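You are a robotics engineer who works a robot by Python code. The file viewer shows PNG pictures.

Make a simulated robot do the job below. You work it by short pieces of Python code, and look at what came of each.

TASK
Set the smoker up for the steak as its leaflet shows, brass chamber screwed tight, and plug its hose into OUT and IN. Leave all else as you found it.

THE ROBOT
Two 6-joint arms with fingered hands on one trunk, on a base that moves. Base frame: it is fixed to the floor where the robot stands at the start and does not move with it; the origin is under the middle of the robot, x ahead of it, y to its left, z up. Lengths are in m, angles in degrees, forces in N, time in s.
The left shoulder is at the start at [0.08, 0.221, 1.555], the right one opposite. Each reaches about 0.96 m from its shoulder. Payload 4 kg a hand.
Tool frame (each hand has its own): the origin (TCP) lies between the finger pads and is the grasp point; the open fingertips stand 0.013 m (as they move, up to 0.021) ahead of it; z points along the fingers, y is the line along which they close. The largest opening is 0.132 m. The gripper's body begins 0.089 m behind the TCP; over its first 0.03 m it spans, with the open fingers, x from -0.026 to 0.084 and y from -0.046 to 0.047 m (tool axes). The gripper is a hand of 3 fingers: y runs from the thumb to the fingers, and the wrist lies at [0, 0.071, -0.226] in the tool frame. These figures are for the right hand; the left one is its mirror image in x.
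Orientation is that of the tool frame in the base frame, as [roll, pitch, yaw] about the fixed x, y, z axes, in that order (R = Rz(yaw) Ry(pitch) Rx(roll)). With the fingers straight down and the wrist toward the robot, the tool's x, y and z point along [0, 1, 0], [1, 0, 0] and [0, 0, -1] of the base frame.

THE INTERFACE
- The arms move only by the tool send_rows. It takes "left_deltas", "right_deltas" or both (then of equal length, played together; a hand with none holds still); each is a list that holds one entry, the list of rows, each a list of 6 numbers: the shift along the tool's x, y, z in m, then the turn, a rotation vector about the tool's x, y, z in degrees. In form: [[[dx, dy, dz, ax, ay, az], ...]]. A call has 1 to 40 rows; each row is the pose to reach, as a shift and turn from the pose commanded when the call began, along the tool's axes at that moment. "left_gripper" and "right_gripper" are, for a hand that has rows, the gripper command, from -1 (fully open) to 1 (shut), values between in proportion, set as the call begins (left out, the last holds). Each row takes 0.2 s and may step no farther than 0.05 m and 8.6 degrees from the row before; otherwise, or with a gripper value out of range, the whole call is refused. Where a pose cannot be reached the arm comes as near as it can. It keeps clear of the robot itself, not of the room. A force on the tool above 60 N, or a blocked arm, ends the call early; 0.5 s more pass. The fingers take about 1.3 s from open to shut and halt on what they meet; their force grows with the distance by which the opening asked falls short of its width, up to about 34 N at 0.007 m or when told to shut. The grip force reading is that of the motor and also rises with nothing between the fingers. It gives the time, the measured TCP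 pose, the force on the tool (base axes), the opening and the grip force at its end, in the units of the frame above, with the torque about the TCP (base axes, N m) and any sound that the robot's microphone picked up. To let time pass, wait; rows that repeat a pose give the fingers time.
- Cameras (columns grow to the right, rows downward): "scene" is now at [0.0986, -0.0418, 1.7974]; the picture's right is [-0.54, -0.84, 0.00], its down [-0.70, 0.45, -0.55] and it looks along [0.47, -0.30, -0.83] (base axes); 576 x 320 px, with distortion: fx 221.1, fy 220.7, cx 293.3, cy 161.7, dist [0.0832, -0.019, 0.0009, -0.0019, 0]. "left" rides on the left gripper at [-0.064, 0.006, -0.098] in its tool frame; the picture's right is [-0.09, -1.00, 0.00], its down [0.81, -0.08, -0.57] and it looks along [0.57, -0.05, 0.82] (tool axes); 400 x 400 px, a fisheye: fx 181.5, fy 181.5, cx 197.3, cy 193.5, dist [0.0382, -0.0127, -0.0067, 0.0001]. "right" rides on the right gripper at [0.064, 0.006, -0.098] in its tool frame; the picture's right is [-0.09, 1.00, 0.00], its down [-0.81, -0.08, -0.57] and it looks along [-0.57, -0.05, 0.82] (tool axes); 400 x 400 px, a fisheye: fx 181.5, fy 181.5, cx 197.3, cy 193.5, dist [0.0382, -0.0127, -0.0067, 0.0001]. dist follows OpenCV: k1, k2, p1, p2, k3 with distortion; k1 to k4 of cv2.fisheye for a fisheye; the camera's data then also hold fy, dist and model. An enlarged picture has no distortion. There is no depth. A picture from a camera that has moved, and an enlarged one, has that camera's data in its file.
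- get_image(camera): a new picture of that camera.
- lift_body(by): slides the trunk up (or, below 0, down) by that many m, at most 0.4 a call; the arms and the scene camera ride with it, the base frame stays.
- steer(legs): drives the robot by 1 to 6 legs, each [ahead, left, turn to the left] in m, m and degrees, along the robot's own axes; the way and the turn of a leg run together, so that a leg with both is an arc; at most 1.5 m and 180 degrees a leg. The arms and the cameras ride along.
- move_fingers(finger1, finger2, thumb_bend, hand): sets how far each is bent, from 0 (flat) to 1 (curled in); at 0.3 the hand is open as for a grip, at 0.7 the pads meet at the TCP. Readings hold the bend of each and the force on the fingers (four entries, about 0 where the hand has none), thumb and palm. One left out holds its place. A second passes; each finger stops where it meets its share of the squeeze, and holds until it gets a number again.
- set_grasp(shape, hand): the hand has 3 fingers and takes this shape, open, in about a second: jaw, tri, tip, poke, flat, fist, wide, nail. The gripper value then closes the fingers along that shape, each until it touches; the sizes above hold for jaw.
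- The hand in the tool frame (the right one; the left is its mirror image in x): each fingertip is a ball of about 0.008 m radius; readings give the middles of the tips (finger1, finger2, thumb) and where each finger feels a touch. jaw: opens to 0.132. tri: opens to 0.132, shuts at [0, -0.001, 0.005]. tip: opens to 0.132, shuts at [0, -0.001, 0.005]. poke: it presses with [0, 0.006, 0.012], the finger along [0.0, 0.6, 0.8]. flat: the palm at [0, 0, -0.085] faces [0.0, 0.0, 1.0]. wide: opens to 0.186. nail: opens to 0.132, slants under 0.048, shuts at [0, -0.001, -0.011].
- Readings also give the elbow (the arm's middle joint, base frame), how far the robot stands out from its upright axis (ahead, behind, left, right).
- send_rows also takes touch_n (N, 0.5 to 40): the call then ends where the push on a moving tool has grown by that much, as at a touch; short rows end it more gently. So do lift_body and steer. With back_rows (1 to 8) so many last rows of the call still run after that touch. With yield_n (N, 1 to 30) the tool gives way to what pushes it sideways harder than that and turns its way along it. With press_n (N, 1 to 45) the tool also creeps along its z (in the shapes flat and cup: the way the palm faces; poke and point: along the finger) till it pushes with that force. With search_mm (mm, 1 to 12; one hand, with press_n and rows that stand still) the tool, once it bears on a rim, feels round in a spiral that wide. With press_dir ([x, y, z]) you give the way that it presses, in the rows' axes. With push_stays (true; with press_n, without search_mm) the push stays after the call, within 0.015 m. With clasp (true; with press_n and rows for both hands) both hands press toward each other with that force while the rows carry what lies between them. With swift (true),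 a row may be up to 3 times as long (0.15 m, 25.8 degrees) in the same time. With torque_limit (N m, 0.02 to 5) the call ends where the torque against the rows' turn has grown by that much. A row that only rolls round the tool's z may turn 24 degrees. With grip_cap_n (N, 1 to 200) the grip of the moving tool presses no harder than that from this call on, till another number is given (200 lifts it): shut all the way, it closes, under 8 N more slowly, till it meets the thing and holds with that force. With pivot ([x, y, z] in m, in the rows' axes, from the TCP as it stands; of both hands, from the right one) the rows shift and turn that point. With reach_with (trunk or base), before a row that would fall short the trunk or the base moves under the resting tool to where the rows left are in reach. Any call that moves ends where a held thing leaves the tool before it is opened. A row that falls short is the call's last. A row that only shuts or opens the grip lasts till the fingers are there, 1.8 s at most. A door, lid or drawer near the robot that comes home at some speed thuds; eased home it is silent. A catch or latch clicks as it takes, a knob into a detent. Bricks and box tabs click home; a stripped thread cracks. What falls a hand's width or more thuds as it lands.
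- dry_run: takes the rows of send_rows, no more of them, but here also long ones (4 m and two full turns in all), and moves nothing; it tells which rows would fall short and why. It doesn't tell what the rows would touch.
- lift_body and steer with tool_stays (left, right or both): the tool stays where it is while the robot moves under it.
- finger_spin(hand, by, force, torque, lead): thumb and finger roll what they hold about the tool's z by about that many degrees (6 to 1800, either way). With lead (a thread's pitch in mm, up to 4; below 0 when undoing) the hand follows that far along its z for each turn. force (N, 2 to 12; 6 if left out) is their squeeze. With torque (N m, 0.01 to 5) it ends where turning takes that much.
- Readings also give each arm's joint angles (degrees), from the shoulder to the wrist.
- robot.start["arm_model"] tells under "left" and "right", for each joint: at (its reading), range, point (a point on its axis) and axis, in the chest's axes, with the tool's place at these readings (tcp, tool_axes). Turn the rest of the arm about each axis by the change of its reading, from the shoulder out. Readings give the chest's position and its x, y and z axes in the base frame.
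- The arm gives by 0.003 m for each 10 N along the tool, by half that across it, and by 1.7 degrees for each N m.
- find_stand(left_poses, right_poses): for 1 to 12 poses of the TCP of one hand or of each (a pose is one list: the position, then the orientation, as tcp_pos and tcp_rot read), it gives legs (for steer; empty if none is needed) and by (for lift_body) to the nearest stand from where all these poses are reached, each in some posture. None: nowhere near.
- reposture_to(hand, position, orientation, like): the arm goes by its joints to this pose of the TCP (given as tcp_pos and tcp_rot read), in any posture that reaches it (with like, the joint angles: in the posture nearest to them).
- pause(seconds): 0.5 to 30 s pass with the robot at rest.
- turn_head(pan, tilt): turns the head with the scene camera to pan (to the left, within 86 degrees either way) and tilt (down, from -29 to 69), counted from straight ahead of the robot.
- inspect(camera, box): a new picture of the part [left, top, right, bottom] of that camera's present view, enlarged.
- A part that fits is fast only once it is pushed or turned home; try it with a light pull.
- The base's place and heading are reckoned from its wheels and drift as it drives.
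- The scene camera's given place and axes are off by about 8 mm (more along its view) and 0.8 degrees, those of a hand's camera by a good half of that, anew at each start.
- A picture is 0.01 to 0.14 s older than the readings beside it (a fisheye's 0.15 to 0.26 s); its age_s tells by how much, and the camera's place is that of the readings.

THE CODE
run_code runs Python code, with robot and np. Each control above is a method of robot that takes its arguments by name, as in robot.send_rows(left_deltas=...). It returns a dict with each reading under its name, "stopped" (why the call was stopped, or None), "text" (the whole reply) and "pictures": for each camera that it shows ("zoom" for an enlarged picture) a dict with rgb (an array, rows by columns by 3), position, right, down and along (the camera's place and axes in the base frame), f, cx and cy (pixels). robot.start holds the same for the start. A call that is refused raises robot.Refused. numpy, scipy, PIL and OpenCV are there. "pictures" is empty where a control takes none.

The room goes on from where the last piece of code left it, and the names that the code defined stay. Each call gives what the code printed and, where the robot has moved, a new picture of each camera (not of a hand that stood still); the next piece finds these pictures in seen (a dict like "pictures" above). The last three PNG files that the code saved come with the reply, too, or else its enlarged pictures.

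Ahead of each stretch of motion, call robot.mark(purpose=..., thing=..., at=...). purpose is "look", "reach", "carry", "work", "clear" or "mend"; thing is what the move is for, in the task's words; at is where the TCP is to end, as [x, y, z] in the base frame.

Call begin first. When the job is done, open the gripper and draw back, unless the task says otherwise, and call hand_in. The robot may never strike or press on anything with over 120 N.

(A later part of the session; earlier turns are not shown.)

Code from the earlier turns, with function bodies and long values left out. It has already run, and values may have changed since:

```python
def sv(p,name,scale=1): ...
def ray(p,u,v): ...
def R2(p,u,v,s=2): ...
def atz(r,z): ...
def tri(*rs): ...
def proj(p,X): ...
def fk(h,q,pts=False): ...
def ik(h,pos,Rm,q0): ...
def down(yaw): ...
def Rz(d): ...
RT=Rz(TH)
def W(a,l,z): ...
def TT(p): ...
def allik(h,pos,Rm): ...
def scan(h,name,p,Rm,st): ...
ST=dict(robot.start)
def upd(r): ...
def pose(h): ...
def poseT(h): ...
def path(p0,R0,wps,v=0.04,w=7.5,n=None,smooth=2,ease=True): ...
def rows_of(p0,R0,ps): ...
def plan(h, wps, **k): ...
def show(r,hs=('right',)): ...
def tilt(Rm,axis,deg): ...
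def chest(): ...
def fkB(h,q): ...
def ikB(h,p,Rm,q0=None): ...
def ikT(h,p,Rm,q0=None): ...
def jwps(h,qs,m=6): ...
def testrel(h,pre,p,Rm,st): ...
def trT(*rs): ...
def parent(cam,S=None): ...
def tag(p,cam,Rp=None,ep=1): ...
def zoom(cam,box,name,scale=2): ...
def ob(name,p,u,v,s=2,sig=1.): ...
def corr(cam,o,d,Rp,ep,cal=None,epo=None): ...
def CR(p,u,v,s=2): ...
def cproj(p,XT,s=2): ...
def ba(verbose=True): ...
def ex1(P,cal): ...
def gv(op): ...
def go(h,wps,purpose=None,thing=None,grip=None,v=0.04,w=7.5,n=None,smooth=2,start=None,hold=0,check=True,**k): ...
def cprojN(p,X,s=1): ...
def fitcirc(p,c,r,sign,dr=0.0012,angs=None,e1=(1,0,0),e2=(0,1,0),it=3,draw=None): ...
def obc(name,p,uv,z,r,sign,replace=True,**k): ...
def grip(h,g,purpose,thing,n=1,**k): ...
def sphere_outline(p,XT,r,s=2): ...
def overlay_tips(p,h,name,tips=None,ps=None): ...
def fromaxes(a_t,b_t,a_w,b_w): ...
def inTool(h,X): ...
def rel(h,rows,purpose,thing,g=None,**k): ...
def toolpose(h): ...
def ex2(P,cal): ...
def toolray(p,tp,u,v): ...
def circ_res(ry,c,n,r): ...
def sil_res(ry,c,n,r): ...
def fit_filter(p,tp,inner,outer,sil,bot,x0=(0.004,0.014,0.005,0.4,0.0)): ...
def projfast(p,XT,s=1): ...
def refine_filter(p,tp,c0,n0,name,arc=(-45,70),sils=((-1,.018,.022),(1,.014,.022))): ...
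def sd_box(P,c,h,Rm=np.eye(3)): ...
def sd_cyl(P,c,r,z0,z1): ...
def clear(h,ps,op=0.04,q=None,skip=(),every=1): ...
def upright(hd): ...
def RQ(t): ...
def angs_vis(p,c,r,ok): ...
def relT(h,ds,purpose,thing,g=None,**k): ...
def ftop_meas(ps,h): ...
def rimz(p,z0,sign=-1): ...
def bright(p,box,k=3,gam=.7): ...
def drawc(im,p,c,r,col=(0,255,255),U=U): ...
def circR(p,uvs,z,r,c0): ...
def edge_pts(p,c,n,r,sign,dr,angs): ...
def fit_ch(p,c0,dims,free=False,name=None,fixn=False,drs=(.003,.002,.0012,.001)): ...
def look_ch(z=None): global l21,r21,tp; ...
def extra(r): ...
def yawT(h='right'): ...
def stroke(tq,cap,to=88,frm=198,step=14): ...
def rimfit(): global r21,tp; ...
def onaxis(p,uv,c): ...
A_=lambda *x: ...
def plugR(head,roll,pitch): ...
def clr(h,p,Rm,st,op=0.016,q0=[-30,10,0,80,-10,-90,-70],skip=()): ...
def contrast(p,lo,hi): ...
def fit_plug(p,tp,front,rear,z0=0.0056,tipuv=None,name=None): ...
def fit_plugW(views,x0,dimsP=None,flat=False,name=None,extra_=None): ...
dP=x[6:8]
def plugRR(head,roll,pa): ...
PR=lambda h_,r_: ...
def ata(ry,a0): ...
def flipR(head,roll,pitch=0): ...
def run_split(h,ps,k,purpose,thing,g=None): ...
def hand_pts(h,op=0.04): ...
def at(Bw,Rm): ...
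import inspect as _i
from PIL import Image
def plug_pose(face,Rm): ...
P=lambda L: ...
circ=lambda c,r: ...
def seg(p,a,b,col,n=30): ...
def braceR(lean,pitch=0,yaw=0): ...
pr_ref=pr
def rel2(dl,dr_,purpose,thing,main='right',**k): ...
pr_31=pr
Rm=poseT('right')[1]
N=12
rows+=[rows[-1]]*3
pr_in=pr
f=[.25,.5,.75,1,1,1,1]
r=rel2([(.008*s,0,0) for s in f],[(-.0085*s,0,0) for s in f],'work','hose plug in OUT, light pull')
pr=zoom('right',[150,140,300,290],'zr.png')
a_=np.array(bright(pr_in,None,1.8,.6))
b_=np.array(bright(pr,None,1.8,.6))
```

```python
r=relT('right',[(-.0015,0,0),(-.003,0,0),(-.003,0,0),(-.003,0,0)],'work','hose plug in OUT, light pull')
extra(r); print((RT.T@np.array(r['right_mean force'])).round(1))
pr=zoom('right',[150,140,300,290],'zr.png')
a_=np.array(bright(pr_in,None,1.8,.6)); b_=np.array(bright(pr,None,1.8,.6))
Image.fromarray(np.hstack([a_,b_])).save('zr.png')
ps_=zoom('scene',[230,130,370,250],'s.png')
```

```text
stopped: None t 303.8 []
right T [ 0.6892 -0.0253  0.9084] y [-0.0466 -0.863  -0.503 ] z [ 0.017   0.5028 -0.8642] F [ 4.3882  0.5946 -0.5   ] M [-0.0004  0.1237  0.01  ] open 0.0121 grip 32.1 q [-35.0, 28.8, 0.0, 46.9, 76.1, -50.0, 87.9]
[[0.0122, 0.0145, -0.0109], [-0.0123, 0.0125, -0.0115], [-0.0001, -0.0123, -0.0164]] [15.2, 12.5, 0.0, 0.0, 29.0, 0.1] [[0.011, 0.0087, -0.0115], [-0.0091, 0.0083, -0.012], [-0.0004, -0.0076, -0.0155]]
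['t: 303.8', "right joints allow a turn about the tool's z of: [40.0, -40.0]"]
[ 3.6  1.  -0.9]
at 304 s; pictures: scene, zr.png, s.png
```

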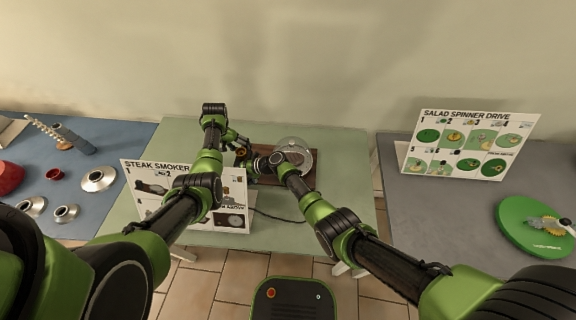

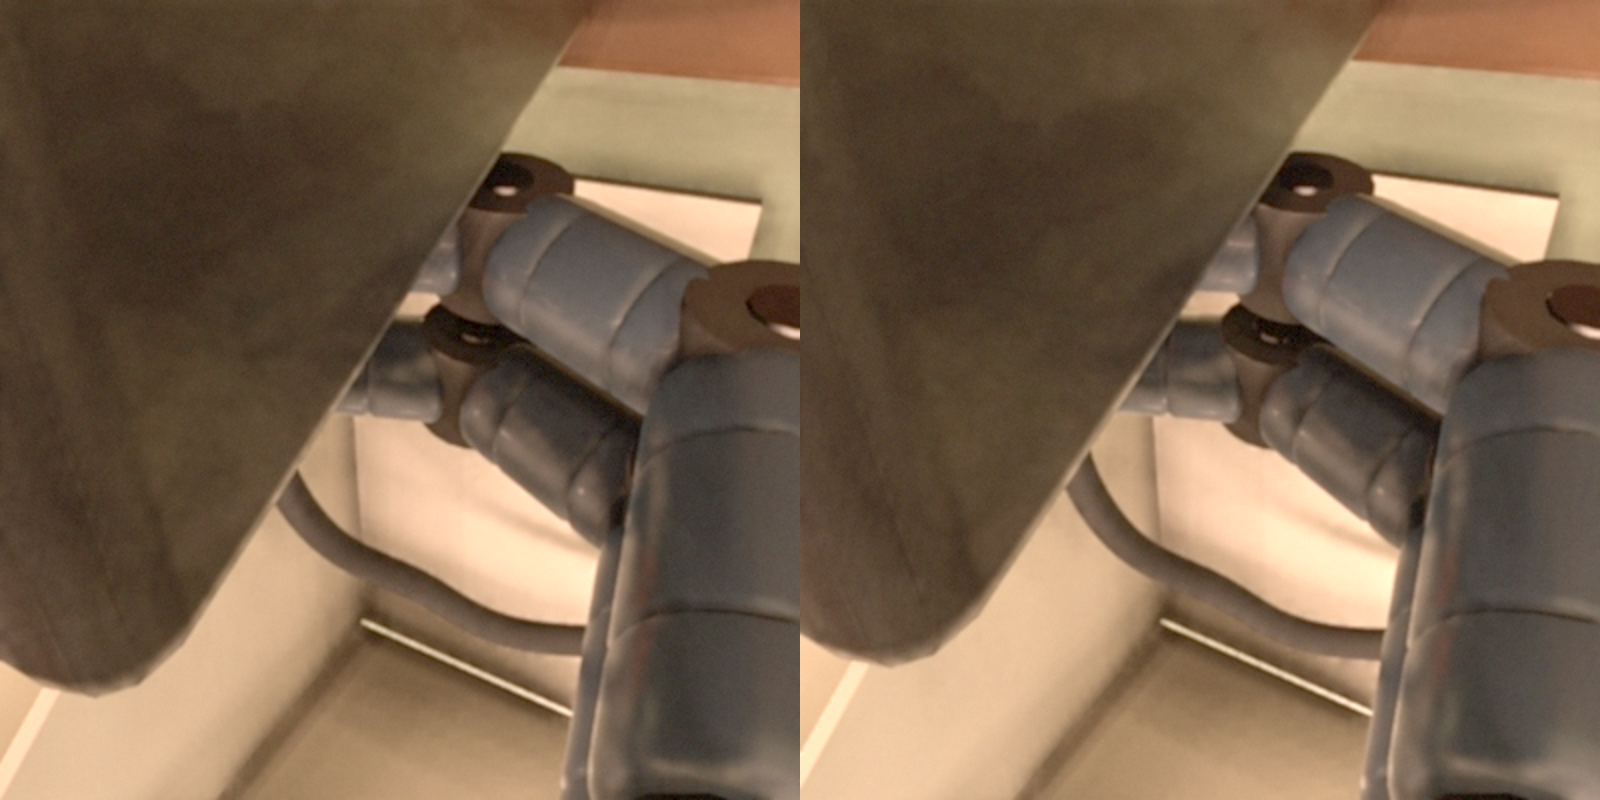

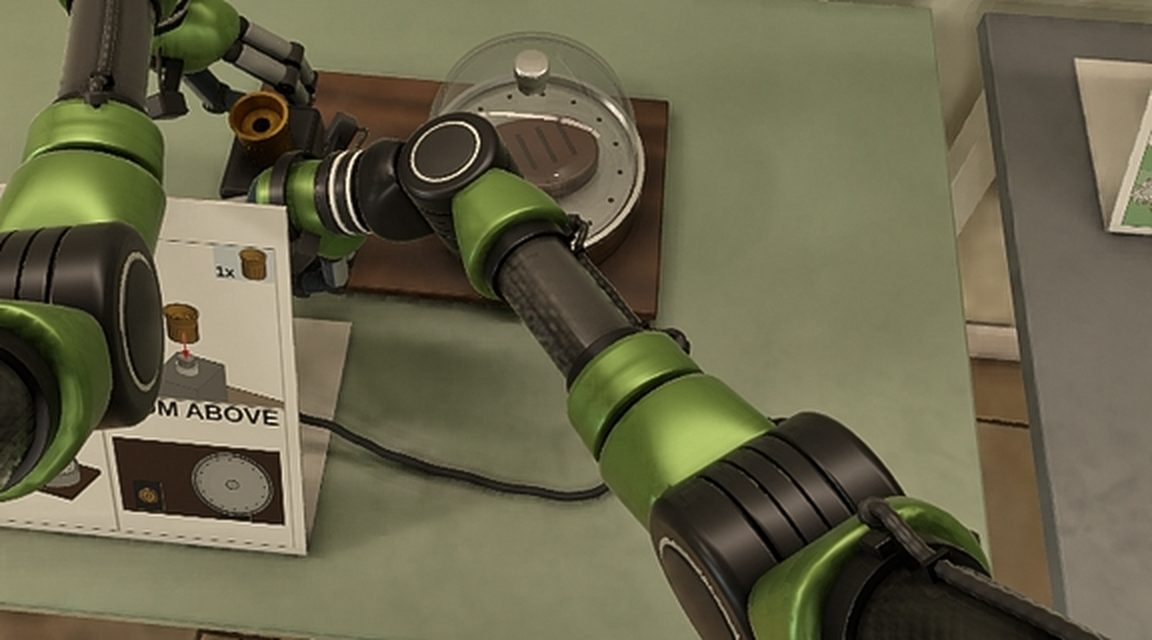

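```python
pf=robot.get_image(camera='right')['pictures']['right']
Image.fromarray(pf['rgb']).resize((1000,1000),Image.LANCZOS).save('r.png')
ps_=zoom('scene',[270,170,350,240],'s.png')
for uv in[(10,560),(400,700)]: pass
print(ps_['rgb'].shape)
```

```text
(320, 576, 3)
at 304 s; pictures: r.png, s.png
```

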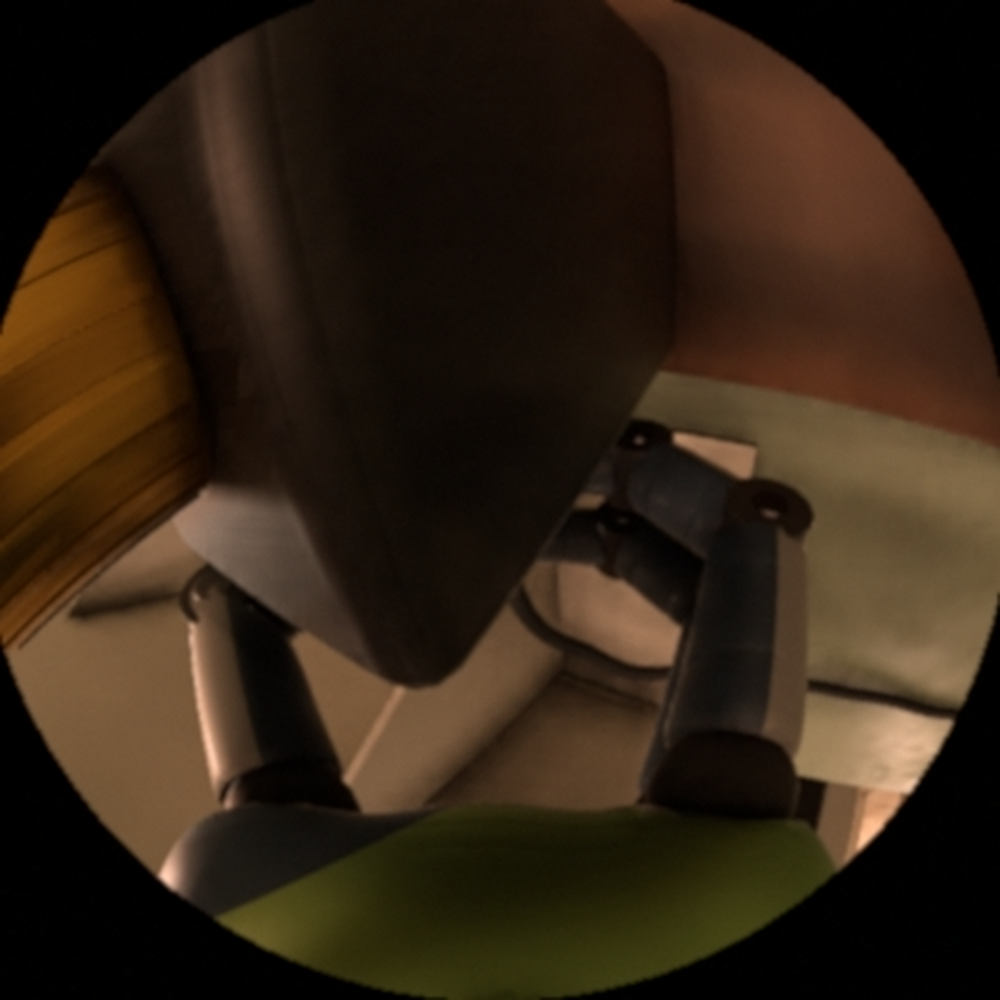

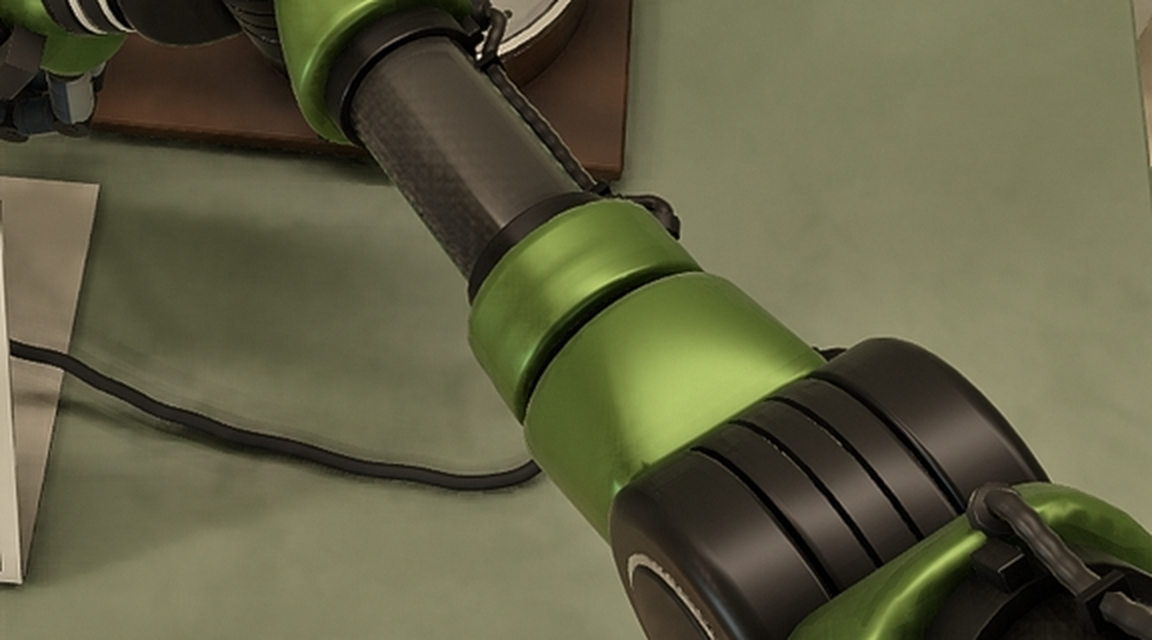

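```python
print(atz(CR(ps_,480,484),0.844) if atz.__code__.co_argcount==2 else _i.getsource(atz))
p0,R0=poseT('right')
zt=R0[:,2]
wps=[(p0-zt*.022+A_(-.006,0,0),R0),(A_(.668,-.085,.955),flipR(0,26,0)),(A_(.650,-.17,.985),flipR(20,12,0)),(A_(.635,-.245,.985),down(-10)),(A_(.615,-.31,.965),down(50)),(A_(.60,-.345,.935),down(90))]
ps=path(p0,R0,wps,v=.022,w=7.6,smooth=2); print(len(ps))
_=clear('right',ps,op=.042)
```

```text
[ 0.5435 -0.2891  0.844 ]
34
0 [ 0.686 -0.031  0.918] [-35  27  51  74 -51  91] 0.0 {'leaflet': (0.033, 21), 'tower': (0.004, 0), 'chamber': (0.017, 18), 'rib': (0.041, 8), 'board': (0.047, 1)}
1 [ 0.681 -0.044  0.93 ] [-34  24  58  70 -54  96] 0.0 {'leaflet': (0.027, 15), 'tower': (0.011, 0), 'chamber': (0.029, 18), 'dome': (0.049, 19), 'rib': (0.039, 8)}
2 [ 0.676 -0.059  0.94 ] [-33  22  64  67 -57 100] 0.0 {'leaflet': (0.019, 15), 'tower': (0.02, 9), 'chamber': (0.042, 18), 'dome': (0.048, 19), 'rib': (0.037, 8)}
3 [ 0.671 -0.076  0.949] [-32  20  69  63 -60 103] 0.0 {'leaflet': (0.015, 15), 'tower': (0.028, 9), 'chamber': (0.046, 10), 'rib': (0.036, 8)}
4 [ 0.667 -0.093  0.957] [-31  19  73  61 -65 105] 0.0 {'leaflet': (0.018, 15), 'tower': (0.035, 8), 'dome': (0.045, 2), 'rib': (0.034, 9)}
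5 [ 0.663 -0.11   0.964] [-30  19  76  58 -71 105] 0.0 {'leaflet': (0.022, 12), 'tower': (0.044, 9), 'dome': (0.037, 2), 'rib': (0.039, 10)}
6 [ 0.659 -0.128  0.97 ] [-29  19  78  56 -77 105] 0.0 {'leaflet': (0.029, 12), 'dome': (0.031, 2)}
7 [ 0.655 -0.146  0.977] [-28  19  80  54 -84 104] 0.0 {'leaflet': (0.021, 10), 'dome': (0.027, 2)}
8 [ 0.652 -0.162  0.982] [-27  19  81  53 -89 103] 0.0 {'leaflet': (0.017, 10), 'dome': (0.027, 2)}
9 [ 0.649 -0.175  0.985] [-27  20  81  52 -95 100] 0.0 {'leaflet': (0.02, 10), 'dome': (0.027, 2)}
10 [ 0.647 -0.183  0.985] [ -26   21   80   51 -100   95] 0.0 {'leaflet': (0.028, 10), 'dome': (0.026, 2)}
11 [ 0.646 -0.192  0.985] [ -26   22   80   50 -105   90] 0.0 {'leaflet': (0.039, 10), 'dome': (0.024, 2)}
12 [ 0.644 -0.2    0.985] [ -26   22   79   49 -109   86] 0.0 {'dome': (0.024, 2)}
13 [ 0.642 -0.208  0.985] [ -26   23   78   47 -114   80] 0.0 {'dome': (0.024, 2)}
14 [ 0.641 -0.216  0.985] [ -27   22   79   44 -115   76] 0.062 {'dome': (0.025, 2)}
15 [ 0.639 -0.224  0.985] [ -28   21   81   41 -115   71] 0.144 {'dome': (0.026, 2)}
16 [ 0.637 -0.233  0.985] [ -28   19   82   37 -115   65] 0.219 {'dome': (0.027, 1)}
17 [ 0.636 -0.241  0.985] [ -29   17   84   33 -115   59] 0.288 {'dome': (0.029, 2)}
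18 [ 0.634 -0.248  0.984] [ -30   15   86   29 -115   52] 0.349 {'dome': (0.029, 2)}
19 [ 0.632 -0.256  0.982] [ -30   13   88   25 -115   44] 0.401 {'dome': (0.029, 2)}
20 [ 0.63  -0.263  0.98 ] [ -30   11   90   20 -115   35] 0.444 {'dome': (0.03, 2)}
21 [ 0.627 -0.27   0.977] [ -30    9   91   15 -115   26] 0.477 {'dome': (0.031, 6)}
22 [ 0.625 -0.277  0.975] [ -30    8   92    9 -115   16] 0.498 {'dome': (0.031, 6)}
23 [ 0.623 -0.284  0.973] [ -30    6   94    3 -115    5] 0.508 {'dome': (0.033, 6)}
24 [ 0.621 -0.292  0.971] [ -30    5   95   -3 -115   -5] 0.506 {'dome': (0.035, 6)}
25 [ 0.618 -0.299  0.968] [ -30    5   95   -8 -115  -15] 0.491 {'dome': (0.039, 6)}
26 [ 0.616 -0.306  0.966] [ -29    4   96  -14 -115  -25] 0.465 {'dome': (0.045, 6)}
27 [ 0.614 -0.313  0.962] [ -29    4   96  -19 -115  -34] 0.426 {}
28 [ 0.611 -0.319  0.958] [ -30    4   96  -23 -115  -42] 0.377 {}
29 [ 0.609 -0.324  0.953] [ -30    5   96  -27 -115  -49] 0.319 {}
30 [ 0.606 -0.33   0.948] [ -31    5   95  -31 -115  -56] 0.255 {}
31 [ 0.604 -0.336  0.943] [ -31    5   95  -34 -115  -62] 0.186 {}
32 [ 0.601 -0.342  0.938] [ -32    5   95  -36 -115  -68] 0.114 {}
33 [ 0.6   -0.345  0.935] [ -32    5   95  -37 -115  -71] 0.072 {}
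at 304 s; pictures: none, as the robot has not moved
```

```python
IN=A_(0.698,-0.235,0.876)
q90=np.array([-32,5,0,95,-37,-105,-71.])
for roll in(0,10,20):
  for pitch in(0,6,12):
    Rm=plugR(0,roll,pitch)
    print('roll',roll,'pitch',pitch)
    _=clear('right',[(A_(.60,-.35,.90),Rm),(A_(.60,-.35,.838),Rm),(IN+A_(-.021,0,0)+Rm[:,2]*.012,Rm)],op=.012,q=q90)
print(plugR(0,10,6))
```

```text
roll 0 pitch 0
0 [ 0.6  -0.35  0.9 ] [ -32    7   88  -36 -114  -67] 0.0 {}
1 [ 0.6   -0.35   0.838] [ -32    8   77  -34 -105  -61] 0.0 {'table': (0.0, 0)}
2 [ 0.677 -0.235  0.864] [ -38   32   46  -31 -103  -52] 0.0 {'leaflet': (0.03, 23), 'table': (0.026, 0), 'tray': (0.019, 4), 'dome': (0.017, 13), 'board': (0.017, 4), 'inbox': (-0.003, 5)}
roll 0 pitch 6
0 [ 0.6  -0.35  0.9 ] [ -34    4   92  -38 -111  -63] 0.0 {}
1 [ 0.6   -0.35   0.838] [ -34    5   80  -36 -103  -56] 0.0 {'table': (-0.001, 0)}
2 [ 0.678 -0.235  0.864] [ -40   28   52  -34 -102  -49] 0.0 {'leaflet': (0.023, 23), 'table': (0.025, 0), 'tray': (0.019, 4), 'dome': (0.026, 4), 'board': (0.019, 4), 'inbox': (-0.002, 5)}
roll 0 pitch 12
0 [ 0.6  -0.35  0.9 ] [ -36    1   95  -40 -109  -58] 0.0 {}
1 [ 0.6   -0.35   0.838] [ -36    2   83  -38 -100  -51] 0.0 {'table': (-0.003, 0)}
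2 [ 0.679 -0.235  0.864] [ -41   24   57  -37 -101  -45] 0.0 {'leaflet': (0.021, 23), 'table': (0.024, 0), 'tray': (0.019, 4), 'dome': (0.026, 4), 'board': (0.02, 4), 'inbox': (-0.001, 5)}
roll 10 pitch 0
0 [ 0.6  -0.35  0.9 ] [ -28    3   94  -28 -110  -69] 0.0 {}
1 [ 0.6   -0.35   0.838] [ -28    4   82  -27 -100  -64] 0.0 {'table': (-0.003, 8)}
2 [ 0.677 -0.233  0.864] [ -35   26   57  -25 -100  -56] 0.0 {'table': (0.024, 8), 'tray': (0.019, 4), 'dome': (0.017, 14), 'board': (0.02, 4), 'inbox': (-0.003, 5)}
roll 10 pitch 6
0 [ 0.6  -0.35  0.9 ] [ -29    0   97  -30 -106  -64] 0.0 {}
1 [ 0.6   -0.35   0.838] [-29   1  86 -29 -97 -59] 0.0 {'table': (-0.003, 8)}
2 [ 0.678 -0.233  0.864] [-36  22  62 -27 -98 -52] 0.0 {'table': (0.024, 8), 'tray': (0.019, 4), 'dome': (0.026, 4), 'board': (0.021, 4), 'inbox': (-0.002, 5)}
roll 10 pitch 12
0 [ 0.6  -0.35  0.9 ] [ -31   -3  100  -32 -103  -59] 0.0 {}
1 [ 0.6   -0.35   0.838] [-31  -2  89 -31 -94 -54] 0.0 {'table': (-0.003, 8)}
2 [ 0.679 -0.233  0.864] [-38  19  66 -30 -96 -47] 0.0 {'table': (0.024, 8), 'tray': (0.019, 4), 'dome': (0.026, 4), 'board': (0.022, 4), 'inbox': (-0.001, 5)}
roll 20 pitch 0
0 [ 0.6  -0.35  0.9 ] [ -22    1   97  -19 -105  -71] 0.0 {}
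1 [ 0.6   -0.35   0.838] [-22   1  86 -18 -95 -68] 0.0 {'table': (-0.008, 9)}
2 [ 0.677 -0.231  0.865] [-31  21  64 -17 -96 -59] 0.0 {'table': (0.019, 9), 'tray': (0.019, 5), 'dome': (0.018, 14), 'board': (0.019, 9), 'inbox': (-0.003, 5)}
roll 20 pitch 6
0 [ 0.6  -0.35  0.9 ] [ -24   -2  100  -21 -101  -67] 0.0 {}
1 [ 0.6   -0.35   0.838] [-24  -2  89 -20 -91 -63] 0.0 {'table': (-0.008, 9)}
2 [ 0.678 -0.231  0.865] [-33  18  69 -19 -94 -54] 0.0 {'table': (0.019, 9), 'tray': (0.019, 4), 'dome': (0.026, 4), 'board': (0.019, 9), 'inbox': (-0.002, 5)}
roll 20 pitch 12
0 [ 0.6  -0.35  0.9 ] [-25  -6 103 -23 -97 -61] 0.0 {}
1 [ 0.6   -0.35   0.838] [-25  -5  92 -22 -88 -57] 0.0 {'table': (-0.008, 9)}
2 [ 0.679 -0.231  0.865] [-34  15  73 -22 -91 -49] 0.0 {'table': (0.019, 9), 'tray': (0.019, 4), 'dome': (0.026, 4), 'board': (0.02, 9), 'inbox': (-0.0, 5)}
[[-0.9945  0.      0.1045]
 [ 0.0182  0.9848  0.1727]
 [-0.1029  0.1736 -0.9794]]
at 304 s; pictures: none, as the robot has not moved
```

```python
def LR(yaw,roll,pitch): return tilt(tilt(down(yaw),(0,1,0),-pitch),(1,0,0),roll)
wps=[(p0-zt*.022+A_(-.006,0,0),R0),(A_(.670,-.085,.950),LR(-90,30,0)),(A_(.655,-.16,.965),LR(-72,28,5)),(A_(.638,-.24,.955),LR(-12,24,14)),(A_(.618,-.305,.93),LR(48,16,12)),(A_(.602,-.345,.905),LR(90,5,4))]
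ps=path(p0,R0,wps,v=.022,w=7.6,smooth=2); print(len(ps))
_=clear('right',ps,op=.042)
```

```text
34
0 [ 0.686 -0.031  0.918] [-34  27  51  74 -51  91] 0.0 {'leaflet': (0.033, 21), 'tower': (0.004, 0), 'chamber': (0.017, 18), 'rib': (0.041, 8), 'board': (0.047, 1)}
1 [ 0.681 -0.045  0.93 ] [-33  24  58  71 -54  95] 0.0 {'leaflet': (0.028, 15), 'tower': (0.011, 0), 'chamber': (0.03, 18), 'dome': (0.047, 19), 'rib': (0.04, 8)}
2 [ 0.676 -0.061  0.939] [-32  21  64  70 -57  97] 0.0 {'leaflet': (0.022, 15), 'tower': (0.02, 9), 'chamber': (0.041, 10), 'dome': (0.043, 19), 'rib': (0.038, 8)}
3 [ 0.672 -0.078  0.946] [-31  19  68  68 -60  98] 0.0 {'leaflet': (0.024, 15), 'tower': (0.027, 9), 'tray': (0.047, 2), 'chamber': (0.046, 10), 'dome': (0.042, 19), 'rib': (0.037, 9)}
4 [ 0.668 -0.096  0.952] [-29  17  72  67 -64  97] 0.0 {'leaflet': (0.029, 12), 'tower': (0.035, 9), 'tray': (0.044, 2), 'dome': (0.042, 2), 'rib': (0.038, 10)}
5 [ 0.664 -0.115  0.956] [-27  15  76  66 -68  95] 0.0 {'leaflet': (0.037, 10), 'tower': (0.045, 9), 'tray': (0.042, 2), 'dome': (0.035, 2)}
6 [ 0.66  -0.134  0.96 ] [-26  13  79  66 -72  92] 0.0 {'leaflet': (0.027, 10), 'tray': (0.043, 2), 'dome': (0.029, 2)}
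7 [ 0.657 -0.151  0.963] [-24  12  82  65 -76  88] 0.0 {'leaflet': (0.023, 10), 'tray': (0.046, 1), 'dome': (0.026, 2)}
8 [ 0.654 -0.164  0.964] [-23  11  84  64 -81  84] 0.0 {'leaflet': (0.027, 10), 'tray': (0.046, 1), 'dome': (0.023, 2)}
9 [ 0.652 -0.174  0.963] [-23  11  85  62 -85  79] 0.0 {'leaflet': (0.034, 10), 'tray': (0.046, 1), 'dome': (0.019, 2)}
10 [ 0.65  -0.183  0.962] [-22  11  85  60 -90  74] 0.0 {'leaflet': (0.043, 10), 'tray': (0.046, 1), 'dome': (0.016, 2)}
11 [ 0.648 -0.192  0.961] [-22  11  86  58 -94  69] 0.0 {'tray': (0.048, 1), 'dome': (0.014, 2)}
12 [ 0.646 -0.2    0.96 ] [-22  11  87  55 -98  64] 0.0 {'tray': (0.049, 1), 'dome': (0.013, 2)}
13 [ 0.645 -0.209  0.959] [ -21   11   88   53 -101   59] 0.0 {'dome': (0.013, 2)}
14 [ 0.643 -0.218  0.958] [ -21   10   89   50 -104   53] 0.0 {'dome': (0.015, 2)}
15 [ 0.641 -0.227  0.957] [ -21   10   90   46 -107   48] 0.0 {'dome': (0.017, 2)}
16 [ 0.639 -0.235  0.955] [ -21    9   91   43 -110   42] 0.0 {'dome': (0.02, 2)}
17 [ 0.637 -0.243  0.954] [ -21    9   92   39 -113   36] 0.0 {'dome': (0.023, 2)}
18 [ 0.635 -0.25   0.951] [ -22    9   92   35 -115   30] 0.011 {'dome': (0.025, 2)}
19 [ 0.633 -0.257  0.948] [ -22    8   93   30 -115   23] 0.053 {'dome': (0.027, 2)}
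20 [ 0.63  -0.264  0.946] [ -23    7   93   25 -115   17] 0.086 {'dome': (0.03, 6)}
21 [ 0.628 -0.271  0.943] [ -23    6   94   20 -115   10] 0.111 {'dome': (0.032, 6)}
22 [ 0.626 -0.278  0.94 ] [ -24    5   95   15 -115    3] 0.126 {'dome': (0.034, 6)}
23 [ 0.624 -0.285  0.938] [ -24    5   96    9 -115   -4] 0.132 {'dome': (0.038, 6)}
24 [ 0.622 -0.292  0.935] [ -25    4   96    4 -115  -11] 0.129 {'dome': (0.042, 6)}
25 [ 0.62  -0.299  0.932] [ -26    4   97   -1 -115  -17] 0.118 {'dome': (0.048, 6)}
26 [ 0.617 -0.306  0.929] [ -26    3   97   -6 -115  -24] 0.106 {}
27 [ 0.615 -0.312  0.926] [ -27    3   96  -11 -115  -31] 0.095 {}
28 [ 0.613 -0.318  0.922] [ -28    4   96  -15 -115  -38] 0.081 {}
29 [ 0.61  -0.324  0.918] [ -28    4   95  -20 -115  -44] 0.06 {}
30 [ 0.608 -0.33   0.914] [ -29    5   94  -24 -115  -51] 0.031 {}
31 [ 0.606 -0.336  0.911] [ -30    5   94  -28 -115  -56] 0.0 {}
32 [ 0.603 -0.342  0.907] [ -31    4   94  -32 -112  -62] 0.0 {}
33 [ 0.602 -0.345  0.905] [ -32    4   94  -33 -111  -65] 0.0 {}
at 304 s; pictures: none, as the robot has not moved
```

```python
wps=[(p0-zt*.022+A_(-.006,0,0),R0),(A_(.670,-.085,.948),LR(-90,30,0)),(A_(.650,-.165,.95),LR(-74,28,7)),(A_(.628,-.24,.925),LR(-14,24,22)),(A_(.614,-.305,.905),LR(46,15,20)),(A_(.602,-.345,.895),LR(90,4,6))]
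ps=path(p0,R0,wps,v=.022,w=7.6,smooth=2); print(len(ps))
_=clear('right',ps,op=.042)
```

```text
36
0 [ 0.686 -0.031  0.918] [-35  27  51  74 -51  91] 0.0 {'leaflet': (0.033, 21), 'tower': (0.004, 0), 'chamber': (0.017, 18), 'rib': (0.041, 8), 'board': (0.047, 1)}
1 [ 0.681 -0.045  0.929] [-33  24  58  71 -54  95] 0.0 {'leaflet': (0.028, 15), 'tower': (0.011, 0), 'chamber': (0.03, 18), 'dome': (0.047, 19), 'rib': (0.039, 8)}
2 [ 0.676 -0.06   0.938] [-32  22  63  70 -57  97] 0.0 {'leaflet': (0.023, 15), 'tower': (0.02, 9), 'chamber': (0.041, 10), 'dome': (0.042, 19), 'rib': (0.037, 8)}
3 [ 0.672 -0.078  0.944] [-31  19  68  69 -60  98] 0.0 {'leaflet': (0.024, 15), 'tower': (0.026, 9), 'tray': (0.047, 2), 'chamber': (0.045, 10), 'dome': (0.04, 19), 'rib': (0.037, 9)}
4 [ 0.667 -0.095  0.948] [-29  17  72  68 -63  97] 0.0 {'leaflet': (0.03, 12), 'tower': (0.033, 9), 'tray': (0.043, 2), 'dome': (0.041, 19), 'rib': (0.037, 10)}
5 [ 0.663 -0.114  0.949] [-28  15  76  67 -66  95] 0.0 {'leaflet': (0.038, 12), 'tower': (0.043, 9), 'tray': (0.04, 2), 'dome': (0.038, 2), 'rib': (0.05, 10), 'inbox': (0.049, 2)}
6 [ 0.658 -0.132  0.949] [-26  12  79  66 -69  92] 0.0 {'leaflet': (0.033, 10), 'tray': (0.039, 2), 'dome': (0.035, 2), 'inbox': (0.048, 1)}
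7 [ 0.654 -0.15   0.949] [-25  10  82  65 -72  89] 0.0 {'leaflet': (0.028, 10), 'tray': (0.04, 2), 'dome': (0.033, 2), 'inbox': (0.048, 1)}
8 [ 0.65  -0.164  0.949] [-24   9  84  64 -75  85] 0.0 {'leaflet': (0.03, 10), 'tray': (0.041, 1), 'dome': (0.033, 2)}
9 [ 0.647 -0.175  0.947] [-23   8  85  62 -79  80] 0.0 {'leaflet': (0.035, 10), 'tray': (0.04, 1), 'dome': (0.031, 2)}
10 [ 0.645 -0.182  0.944] [-23   8  86  60 -82  75] 0.0 {'leaflet': (0.041, 10), 'tray': (0.039, 1), 'dome': (0.029, 2)}
11 [ 0.643 -0.19   0.942] [-23   8  87  57 -86  71] 0.0 {'leaflet': (0.049, 10), 'tray': (0.039, 1), 'dome': (0.028, 2)}
12 [ 0.64  -0.198  0.939] [-23   7  88  55 -89  66] 0.0 {'tray': (0.04, 1), 'dome': (0.027, 2)}
13 [ 0.638 -0.206  0.936] [-23   6  89  52 -91  61] 0.0 {'tray': (0.041, 1), 'dome': (0.027, 2)}
14 [ 0.636 -0.214  0.934] [-23   6  90  49 -94  55] 0.0 {'tray': (0.043, 1), 'dome': (0.028, 2)}
15 [ 0.633 -0.222  0.931] [-23   5  92  45 -96  50] 0.0 {'tray': (0.045, 1), 'dome': (0.03, 2)}
16 [ 0.631 -0.23   0.928] [-23   4  93  42 -97  45] 0.0 {'tray': (0.048, 1), 'dome': (0.032, 2)}
17 [ 0.629 -0.237  0.926] [-23   3  94  39 -99  39] 0.0 {'dome': (0.035, 2)}
18 [ 0.627 -0.244  0.924] [ -23    3   94   35 -101   34] 0.0 {'dome': (0.036, 2)}
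19 [ 0.626 -0.251  0.922] [ -23    3   95   31 -104   29] 0.0 {'dome': (0.038, 2)}
20 [ 0.624 -0.258  0.919] [ -24    3   95   27 -107   24] 0.0 {'dome': (0.039, 2)}
21 [ 0.623 -0.265  0.917] [ -24    4   95   22 -109   19] 0.0 {'dome': (0.042, 2)}
22 [ 0.621 -0.271  0.915] [ -25    4   95   18 -111   13] 0.0 {'dome': (0.046, 2)}
23 [ 0.62  -0.278  0.913] [ -26    4   95   13 -112    8] 0.0 {'dome': (0.048, 6)}
24 [ 0.618 -0.285  0.911] [ -27    3   95    8 -113    2] 0.0 {}
25 [ 0.617 -0.292  0.909] [ -27    3   96    3 -113   -4] 0.0 {}
26 [ 0.615 -0.298  0.907] [ -28    2   96   -2 -113   -9] 0.0 {}
27 [ 0.614 -0.304  0.905] [ -29    2   96   -7 -113  -15] 0.0 {}
28 [ 0.612 -0.31   0.904] [ -29    2   96  -11 -113  -21] 0.0 {}
29 [ 0.611 -0.316  0.902] [ -30    2   95  -15 -114  -28] 0.0 {}
30 [ 0.609 -0.321  0.901] [ -30    3   95  -18 -114  -35] 0.0 {}
31 [ 0.608 -0.326  0.9  ] [ -31    3   94  -22 -113  -41] 0.0 {}
32 [ 0.606 -0.331  0.898] [ -31    3   94  -26 -112  -47] 0.0 {}
33 [ 0.604 -0.337  0.897] [ -32    3   93  -29 -111  -53] 0.0 {}
34 [ 0.603 -0.342  0.896] [ -32    3   93  -33 -110  -59] 0.0 {}
35 [ 0.602 -0.345  0.895] [ -33    3   93  -35 -109  -62] 0.0 {}
at 304 s; pictures: none, as the robot has not moved
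```

```python
r=grip('right',gv(.042),'clear','hose plug in OUT',n=1)
if ST['right_opening']>.03:
    p0,R0=poseT('right'); ps=path(p0,R0,wps,v=.022,w=7.6,smooth=2)
    r=run_split('right',ps,18,'reach','hose plug for IN')
    pz=zoom('right',[110,100,290,280],'z.png')
```

```text
stopped: None t 305.6 []
right T [ 0.6883 -0.0247  0.9085] y [-0.0451 -0.8631 -0.503 ] z [ 0.0162  0.5028 -0.8642] F [-0.1215  0.0724 -0.1   ] M [0.0071 0.0534 0.    ] open 0.0422 grip 0.0 q [-35.0, 28.9, 0.0, 46.6, 76.3, -50.1, 87.7]
[[0.0119, 0.0299, -0.011], [-0.0129, 0.0289, -0.0104], [-0.0001, -0.0294, -0.0122]] [0.0, 0.0, 0.0, 0.0, 0.0, 0.0]
stopped: None t 309.7 []
right T [ 0.6247 -0.2374  0.9266] y [ 0.8963 -0.3929  0.2057] z [ 0.3589  0.3699 -0.857 ] F [-0.3375 -0.7043  0.    ] M [-0.0097 -0.0025 -0.03  ] open 0.042 grip 0.1 q [-23.5, 2.5, 0.0, 94.9, 38.3, -99.2, 39.8]
stopped: None t 313.8 []
right T [ 0.5996 -0.3451  0.8958] y [-0.0001  0.9977  0.0676] z [ 0.1048  0.0673 -0.9922] F [ 0.1227 -0.4847 -0.3   ] M [ 0.0218 -0.0048 -0.04  ] open 0.042 grip 0.1 q [-33.2, 2.4, 0.0, 93.4, -34.8, -109.5, -62.2]
at 314 s; pictures: scene, right, z.png
```

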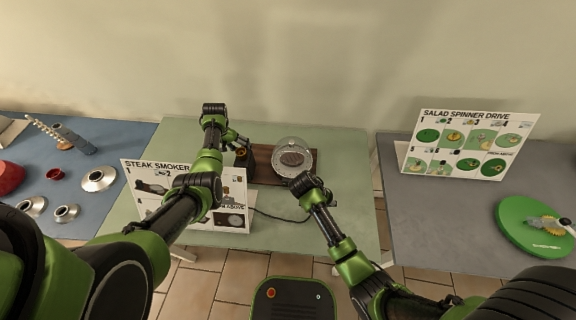

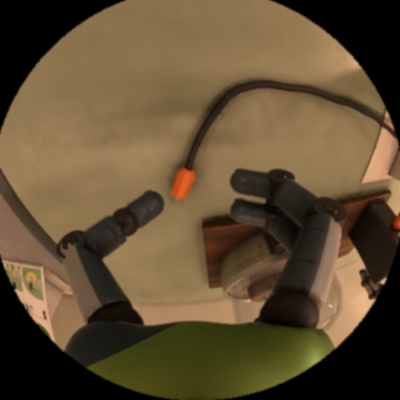

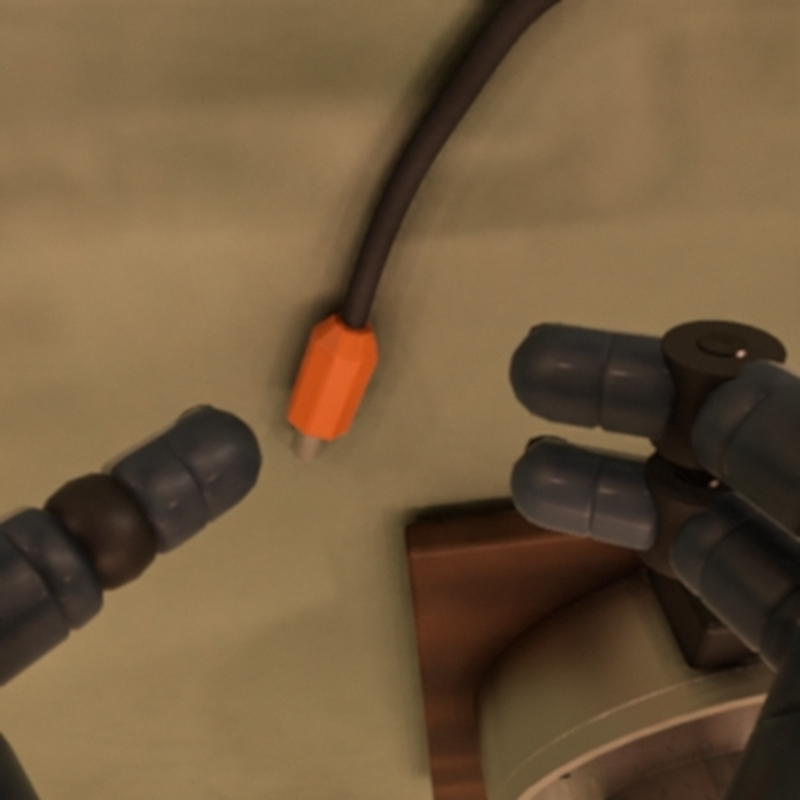

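```python
pz=zoom('right',[158,158,210,210],'z.png')
pA=zoom('right',[366,196,400,250],'zA.png'); bright(pA,'zA.png',1.6,.7)
```

```text
at 314 s; pictures: z.png, zA.png
```

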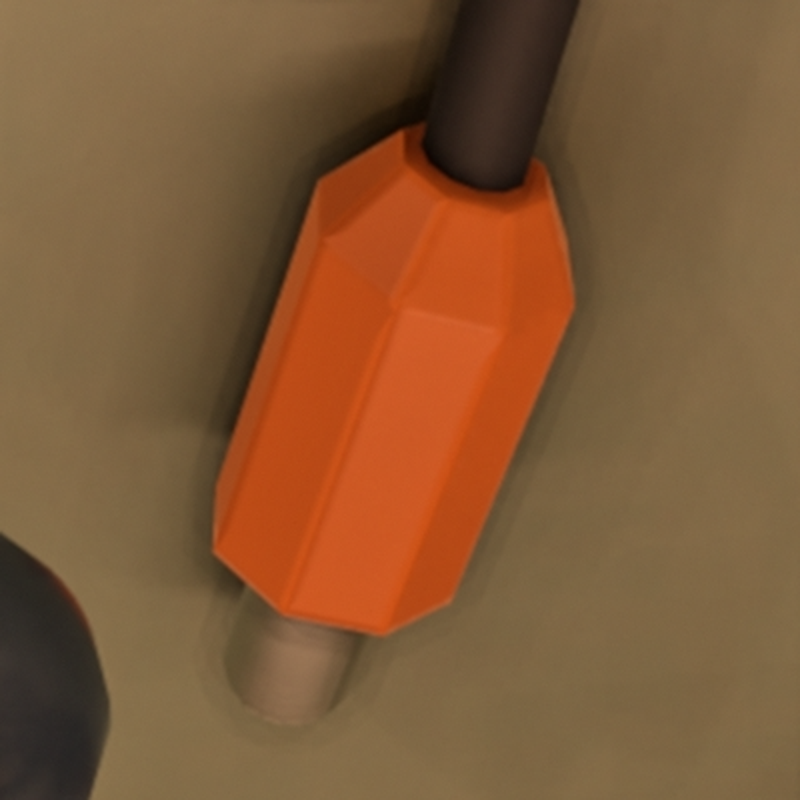

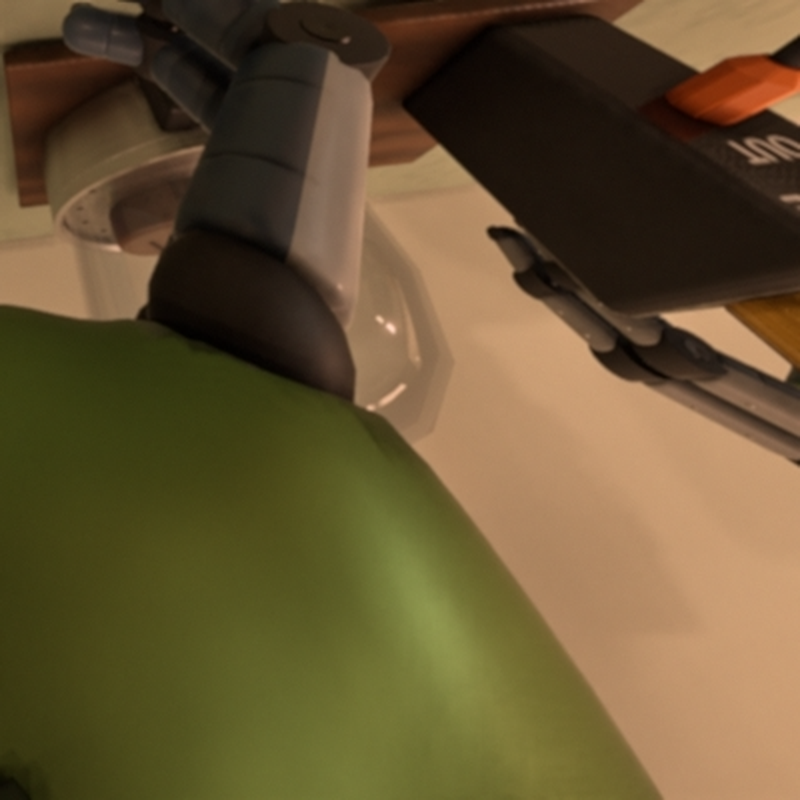

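```python
x,pa=fit_plugW([(pz,{0:(214,551),1:(284,615),2:(385,635),3:(452,602)},{-1:(317,183),0:(326,240),1:(397,303),2:(503,329),3:(575,304)})],[.64,-.36,.85,-.3,0,0],dimsP=dP,flat=True,name='fit.png')
hB=np.degrees(x[3])
Rm=plugR(hB,0,1)
Bw=x[:3]-pa*.0215; Bw[2]=.8535
g_=at(Bw,Rm); print(g_[0],hB)
p0,R0=poseT('right')
wps=[(g_[0]+A_(-.002,0,.022),Rm),g_]
ps=path(p0,R0,wps,v=.012,w=4,smooth=2)
_=clear('right',ps,op=.034)
```

```text
front [ 0.641  -0.3669  0.85  ] head,pitch,roll [-25.0901  -0.0909  -0.3634] [0.0087 0.0248] res 3.287246424057144
[ 0.6221 -0.356   0.8426] -25.090124798623183
0 [ 0.601 -0.346  0.893] [ -33    4   92  -34 -110  -61] 0.0 {}
1 [ 0.604 -0.347  0.89 ] [ -32    5   89  -34 -111  -59] 0.0 {}
2 [ 0.606 -0.349  0.886] [ -31    6   87  -33 -113  -56] 0.0 {'table': (0.046, 8)}
3 [ 0.609 -0.35   0.882] [ -31    7   85  -32 -114  -54] 0.0 {'table': (0.043, 8)}
4 [ 0.612 -0.351  0.878] [ -30    9   83  -31 -115  -51] 0.001 {'table': (0.039, 8)}
5 [ 0.614 -0.353  0.874] [ -29   10   80  -30 -115  -49] 0.019 {'table': (0.035, 8)}
6 [ 0.617 -0.354  0.87 ] [ -29   11   78  -28 -115  -46] 0.036 {'table': (0.031, 8), 'inbox': (0.046, 6)}
7 [ 0.619 -0.355  0.865] [ -28   12   76  -27 -115  -44] 0.043 {'table': (0.026, 8), 'inbox': (0.042, 6)}
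8 [ 0.621 -0.356  0.857] [ -28   13   73  -26 -115  -42] 0.031 {'table': (0.019, 0), 'board': (0.045, 5), 'inbox': (0.04, 6)}
9 [ 0.622 -0.356  0.848] [ -28   14   70  -26 -115  -41] 0.003 {'table': (0.01, 0), 'board': (0.04, 5), 'inbox': (0.039, 6)}
10 [ 0.622 -0.356  0.843] [ -28   14   69  -26 -114  -41] 0.0 {'table': (0.004, 0), 'board': (0.037, 6), 'inbox': (0.038, 6)}
at 314 s; pictures: fit.png
```

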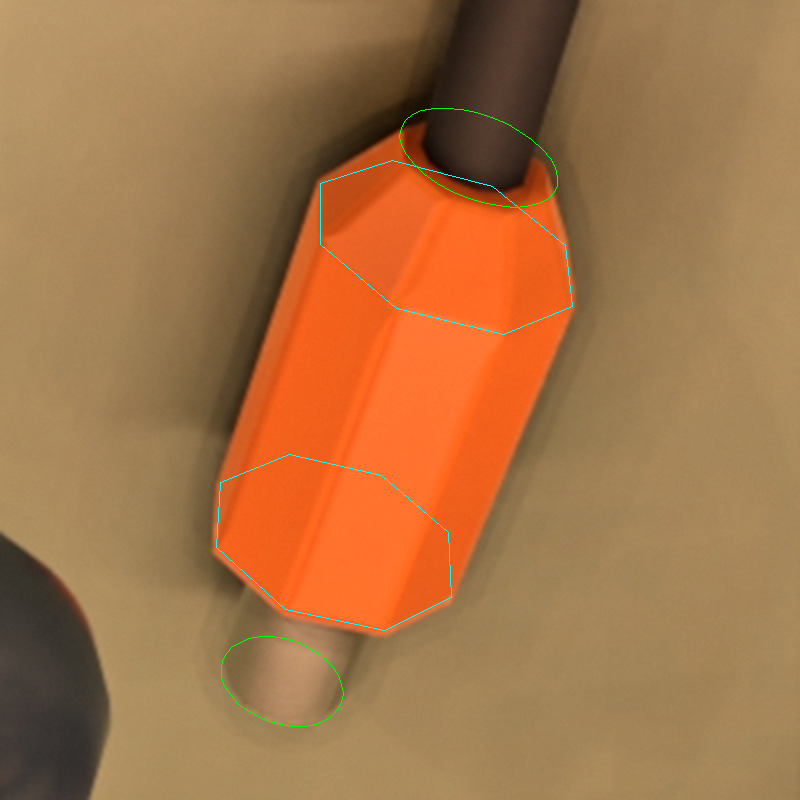

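```python
Rm=plugR(hB,0,4); g_=at(Bw,Rm)
wps=[(g_[0]+A_(-.003,0,.020),plugR(hB+3,2,7)),g_]
ps=path(p0,R0,wps,v=.012,w=4,smooth=2)
_=clear('right',ps,op=.034)
r=go('right',wps,'reach','hose plug for IN',grip=gv(.032),v=.012,w=4,smooth=2)
pz=zoom('right',[140,120,260,240],'z.png')
```

```text
0 [ 0.601 -0.346  0.893] [ -33    3   92  -34 -110  -61] 0.0 {}
1 [ 0.604 -0.348  0.888] [ -32    4   90  -34 -111  -58] 0.0 {'table': (0.049, 8)}
2 [ 0.607 -0.349  0.884] [ -32    5   88  -33 -111  -55] 0.0 {'table': (0.044, 8)}
3 [ 0.61  -0.351  0.879] [ -32    6   86  -33 -112  -52] 0.0 {'table': (0.04, 8)}
4 [ 0.613 -0.352  0.874] [ -31    7   84  -32 -113  -49] 0.0 {'table': (0.035, 8)}
5 [ 0.616 -0.354  0.869] [ -31    8   82  -31 -113  -45] 0.0 {'table': (0.03, 8)}
6 [ 0.618 -0.355  0.864] [ -30    9   80  -30 -114  -43] 0.0 {'table': (0.025, 8), 'inbox': (0.048, 6)}
7 [ 0.62  -0.356  0.857] [ -30   10   77  -29 -114  -41] 0.0 {'table': (0.018, 0), 'board': (0.048, 5), 'inbox': (0.043, 6)}
8 [ 0.622 -0.356  0.848] [ -29   12   73  -28 -114  -39] 0.0 {'table': (0.009, 0), 'board': (0.042, 5), 'inbox': (0.04, 6)}
9 [ 0.623 -0.356  0.843] [ -29   13   71  -27 -114  -39] 0.0 {'table': (0.004, 0), 'board': (0.039, 6), 'inbox': (0.039, 6)}
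stopped: None t 316.4 []
right T [ 0.6232 -0.3584  0.8402] y [0.4271 0.9042 0.0035] z [ 0.0661 -0.0274 -0.9974] F [ 0.0981 -0.3878 -0.2   ] M [-0.0194 -0.0049 -0.04  ] open 0.0322 grip 0.0 q [-29.1, 12.4, 0.0, 71.2, -26.9, -113.6, -38.1]
at 316 s; pictures: scene, right, z.png
```

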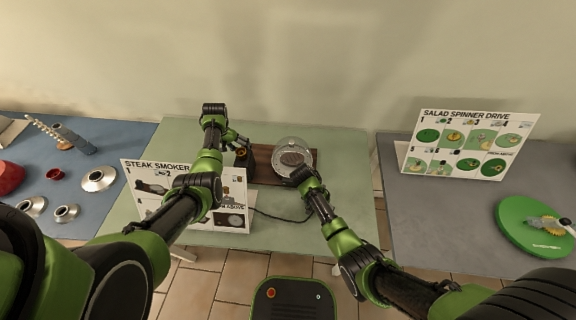

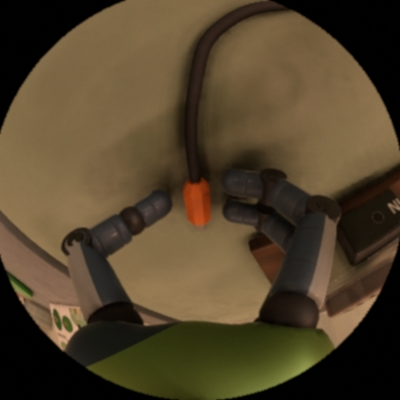

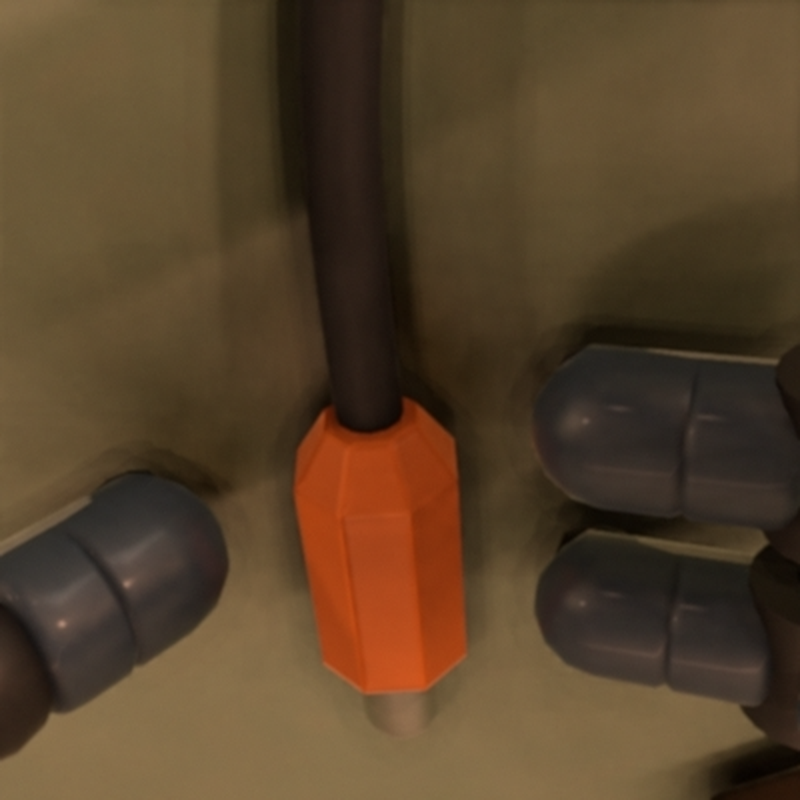

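```python
x,pa=fit_plugW([(pz,{0:(324,663),1:(363,694),2:(426,691),3:(466,656)},{0:(296,490),1:(341,516),2:(410,513),3:(458,480)})],[.64,-.36,.85,-.4,0,0],dimsP=dP,flat=True,name='fit.png')
tp,tR=toolpose('right'); print(tp, tR.T@(x[:3]-tp), tR.T@pa)
x,pa=fit_plugW([(pz,{0:(324,663),1:(363,694),2:(426,691),3:(466,656)},{0:(296,490),1:(341,516),2:(410,513),3:(458,480)})],[.64,-.36,.85,-.4,0,0],dimsP=dP,flat=False)
print(tR.T@(x[:3]-tp), tR.T@pa)
pI=zoom('right',[340,180,400,250],'zI.png'); bright(pI,'zI.png',1.6,.7)
```

```text
front [ 0.6378 -0.3655  0.85  ] head,pitch,roll [-26.3082  -0.0314   0.6624] [0.0087 0.0248] res 1.427686174304138
[ 0.6225 -0.3577  0.8418] [-0.0177 -0.0004 -0.007 ] [-0.9974 -0.0156  0.0708]
front [ 0.6384 -0.3659  0.8496] head,pitch,roll [-26.2667  -1.0198   0.6726] [0.0087 0.0248] res 1.176103445913665
[-0.0184 -0.0005 -0.0065] [-0.9985 -0.0148  0.0536]
at 316 s; pictures: fit.png, zI.png
```

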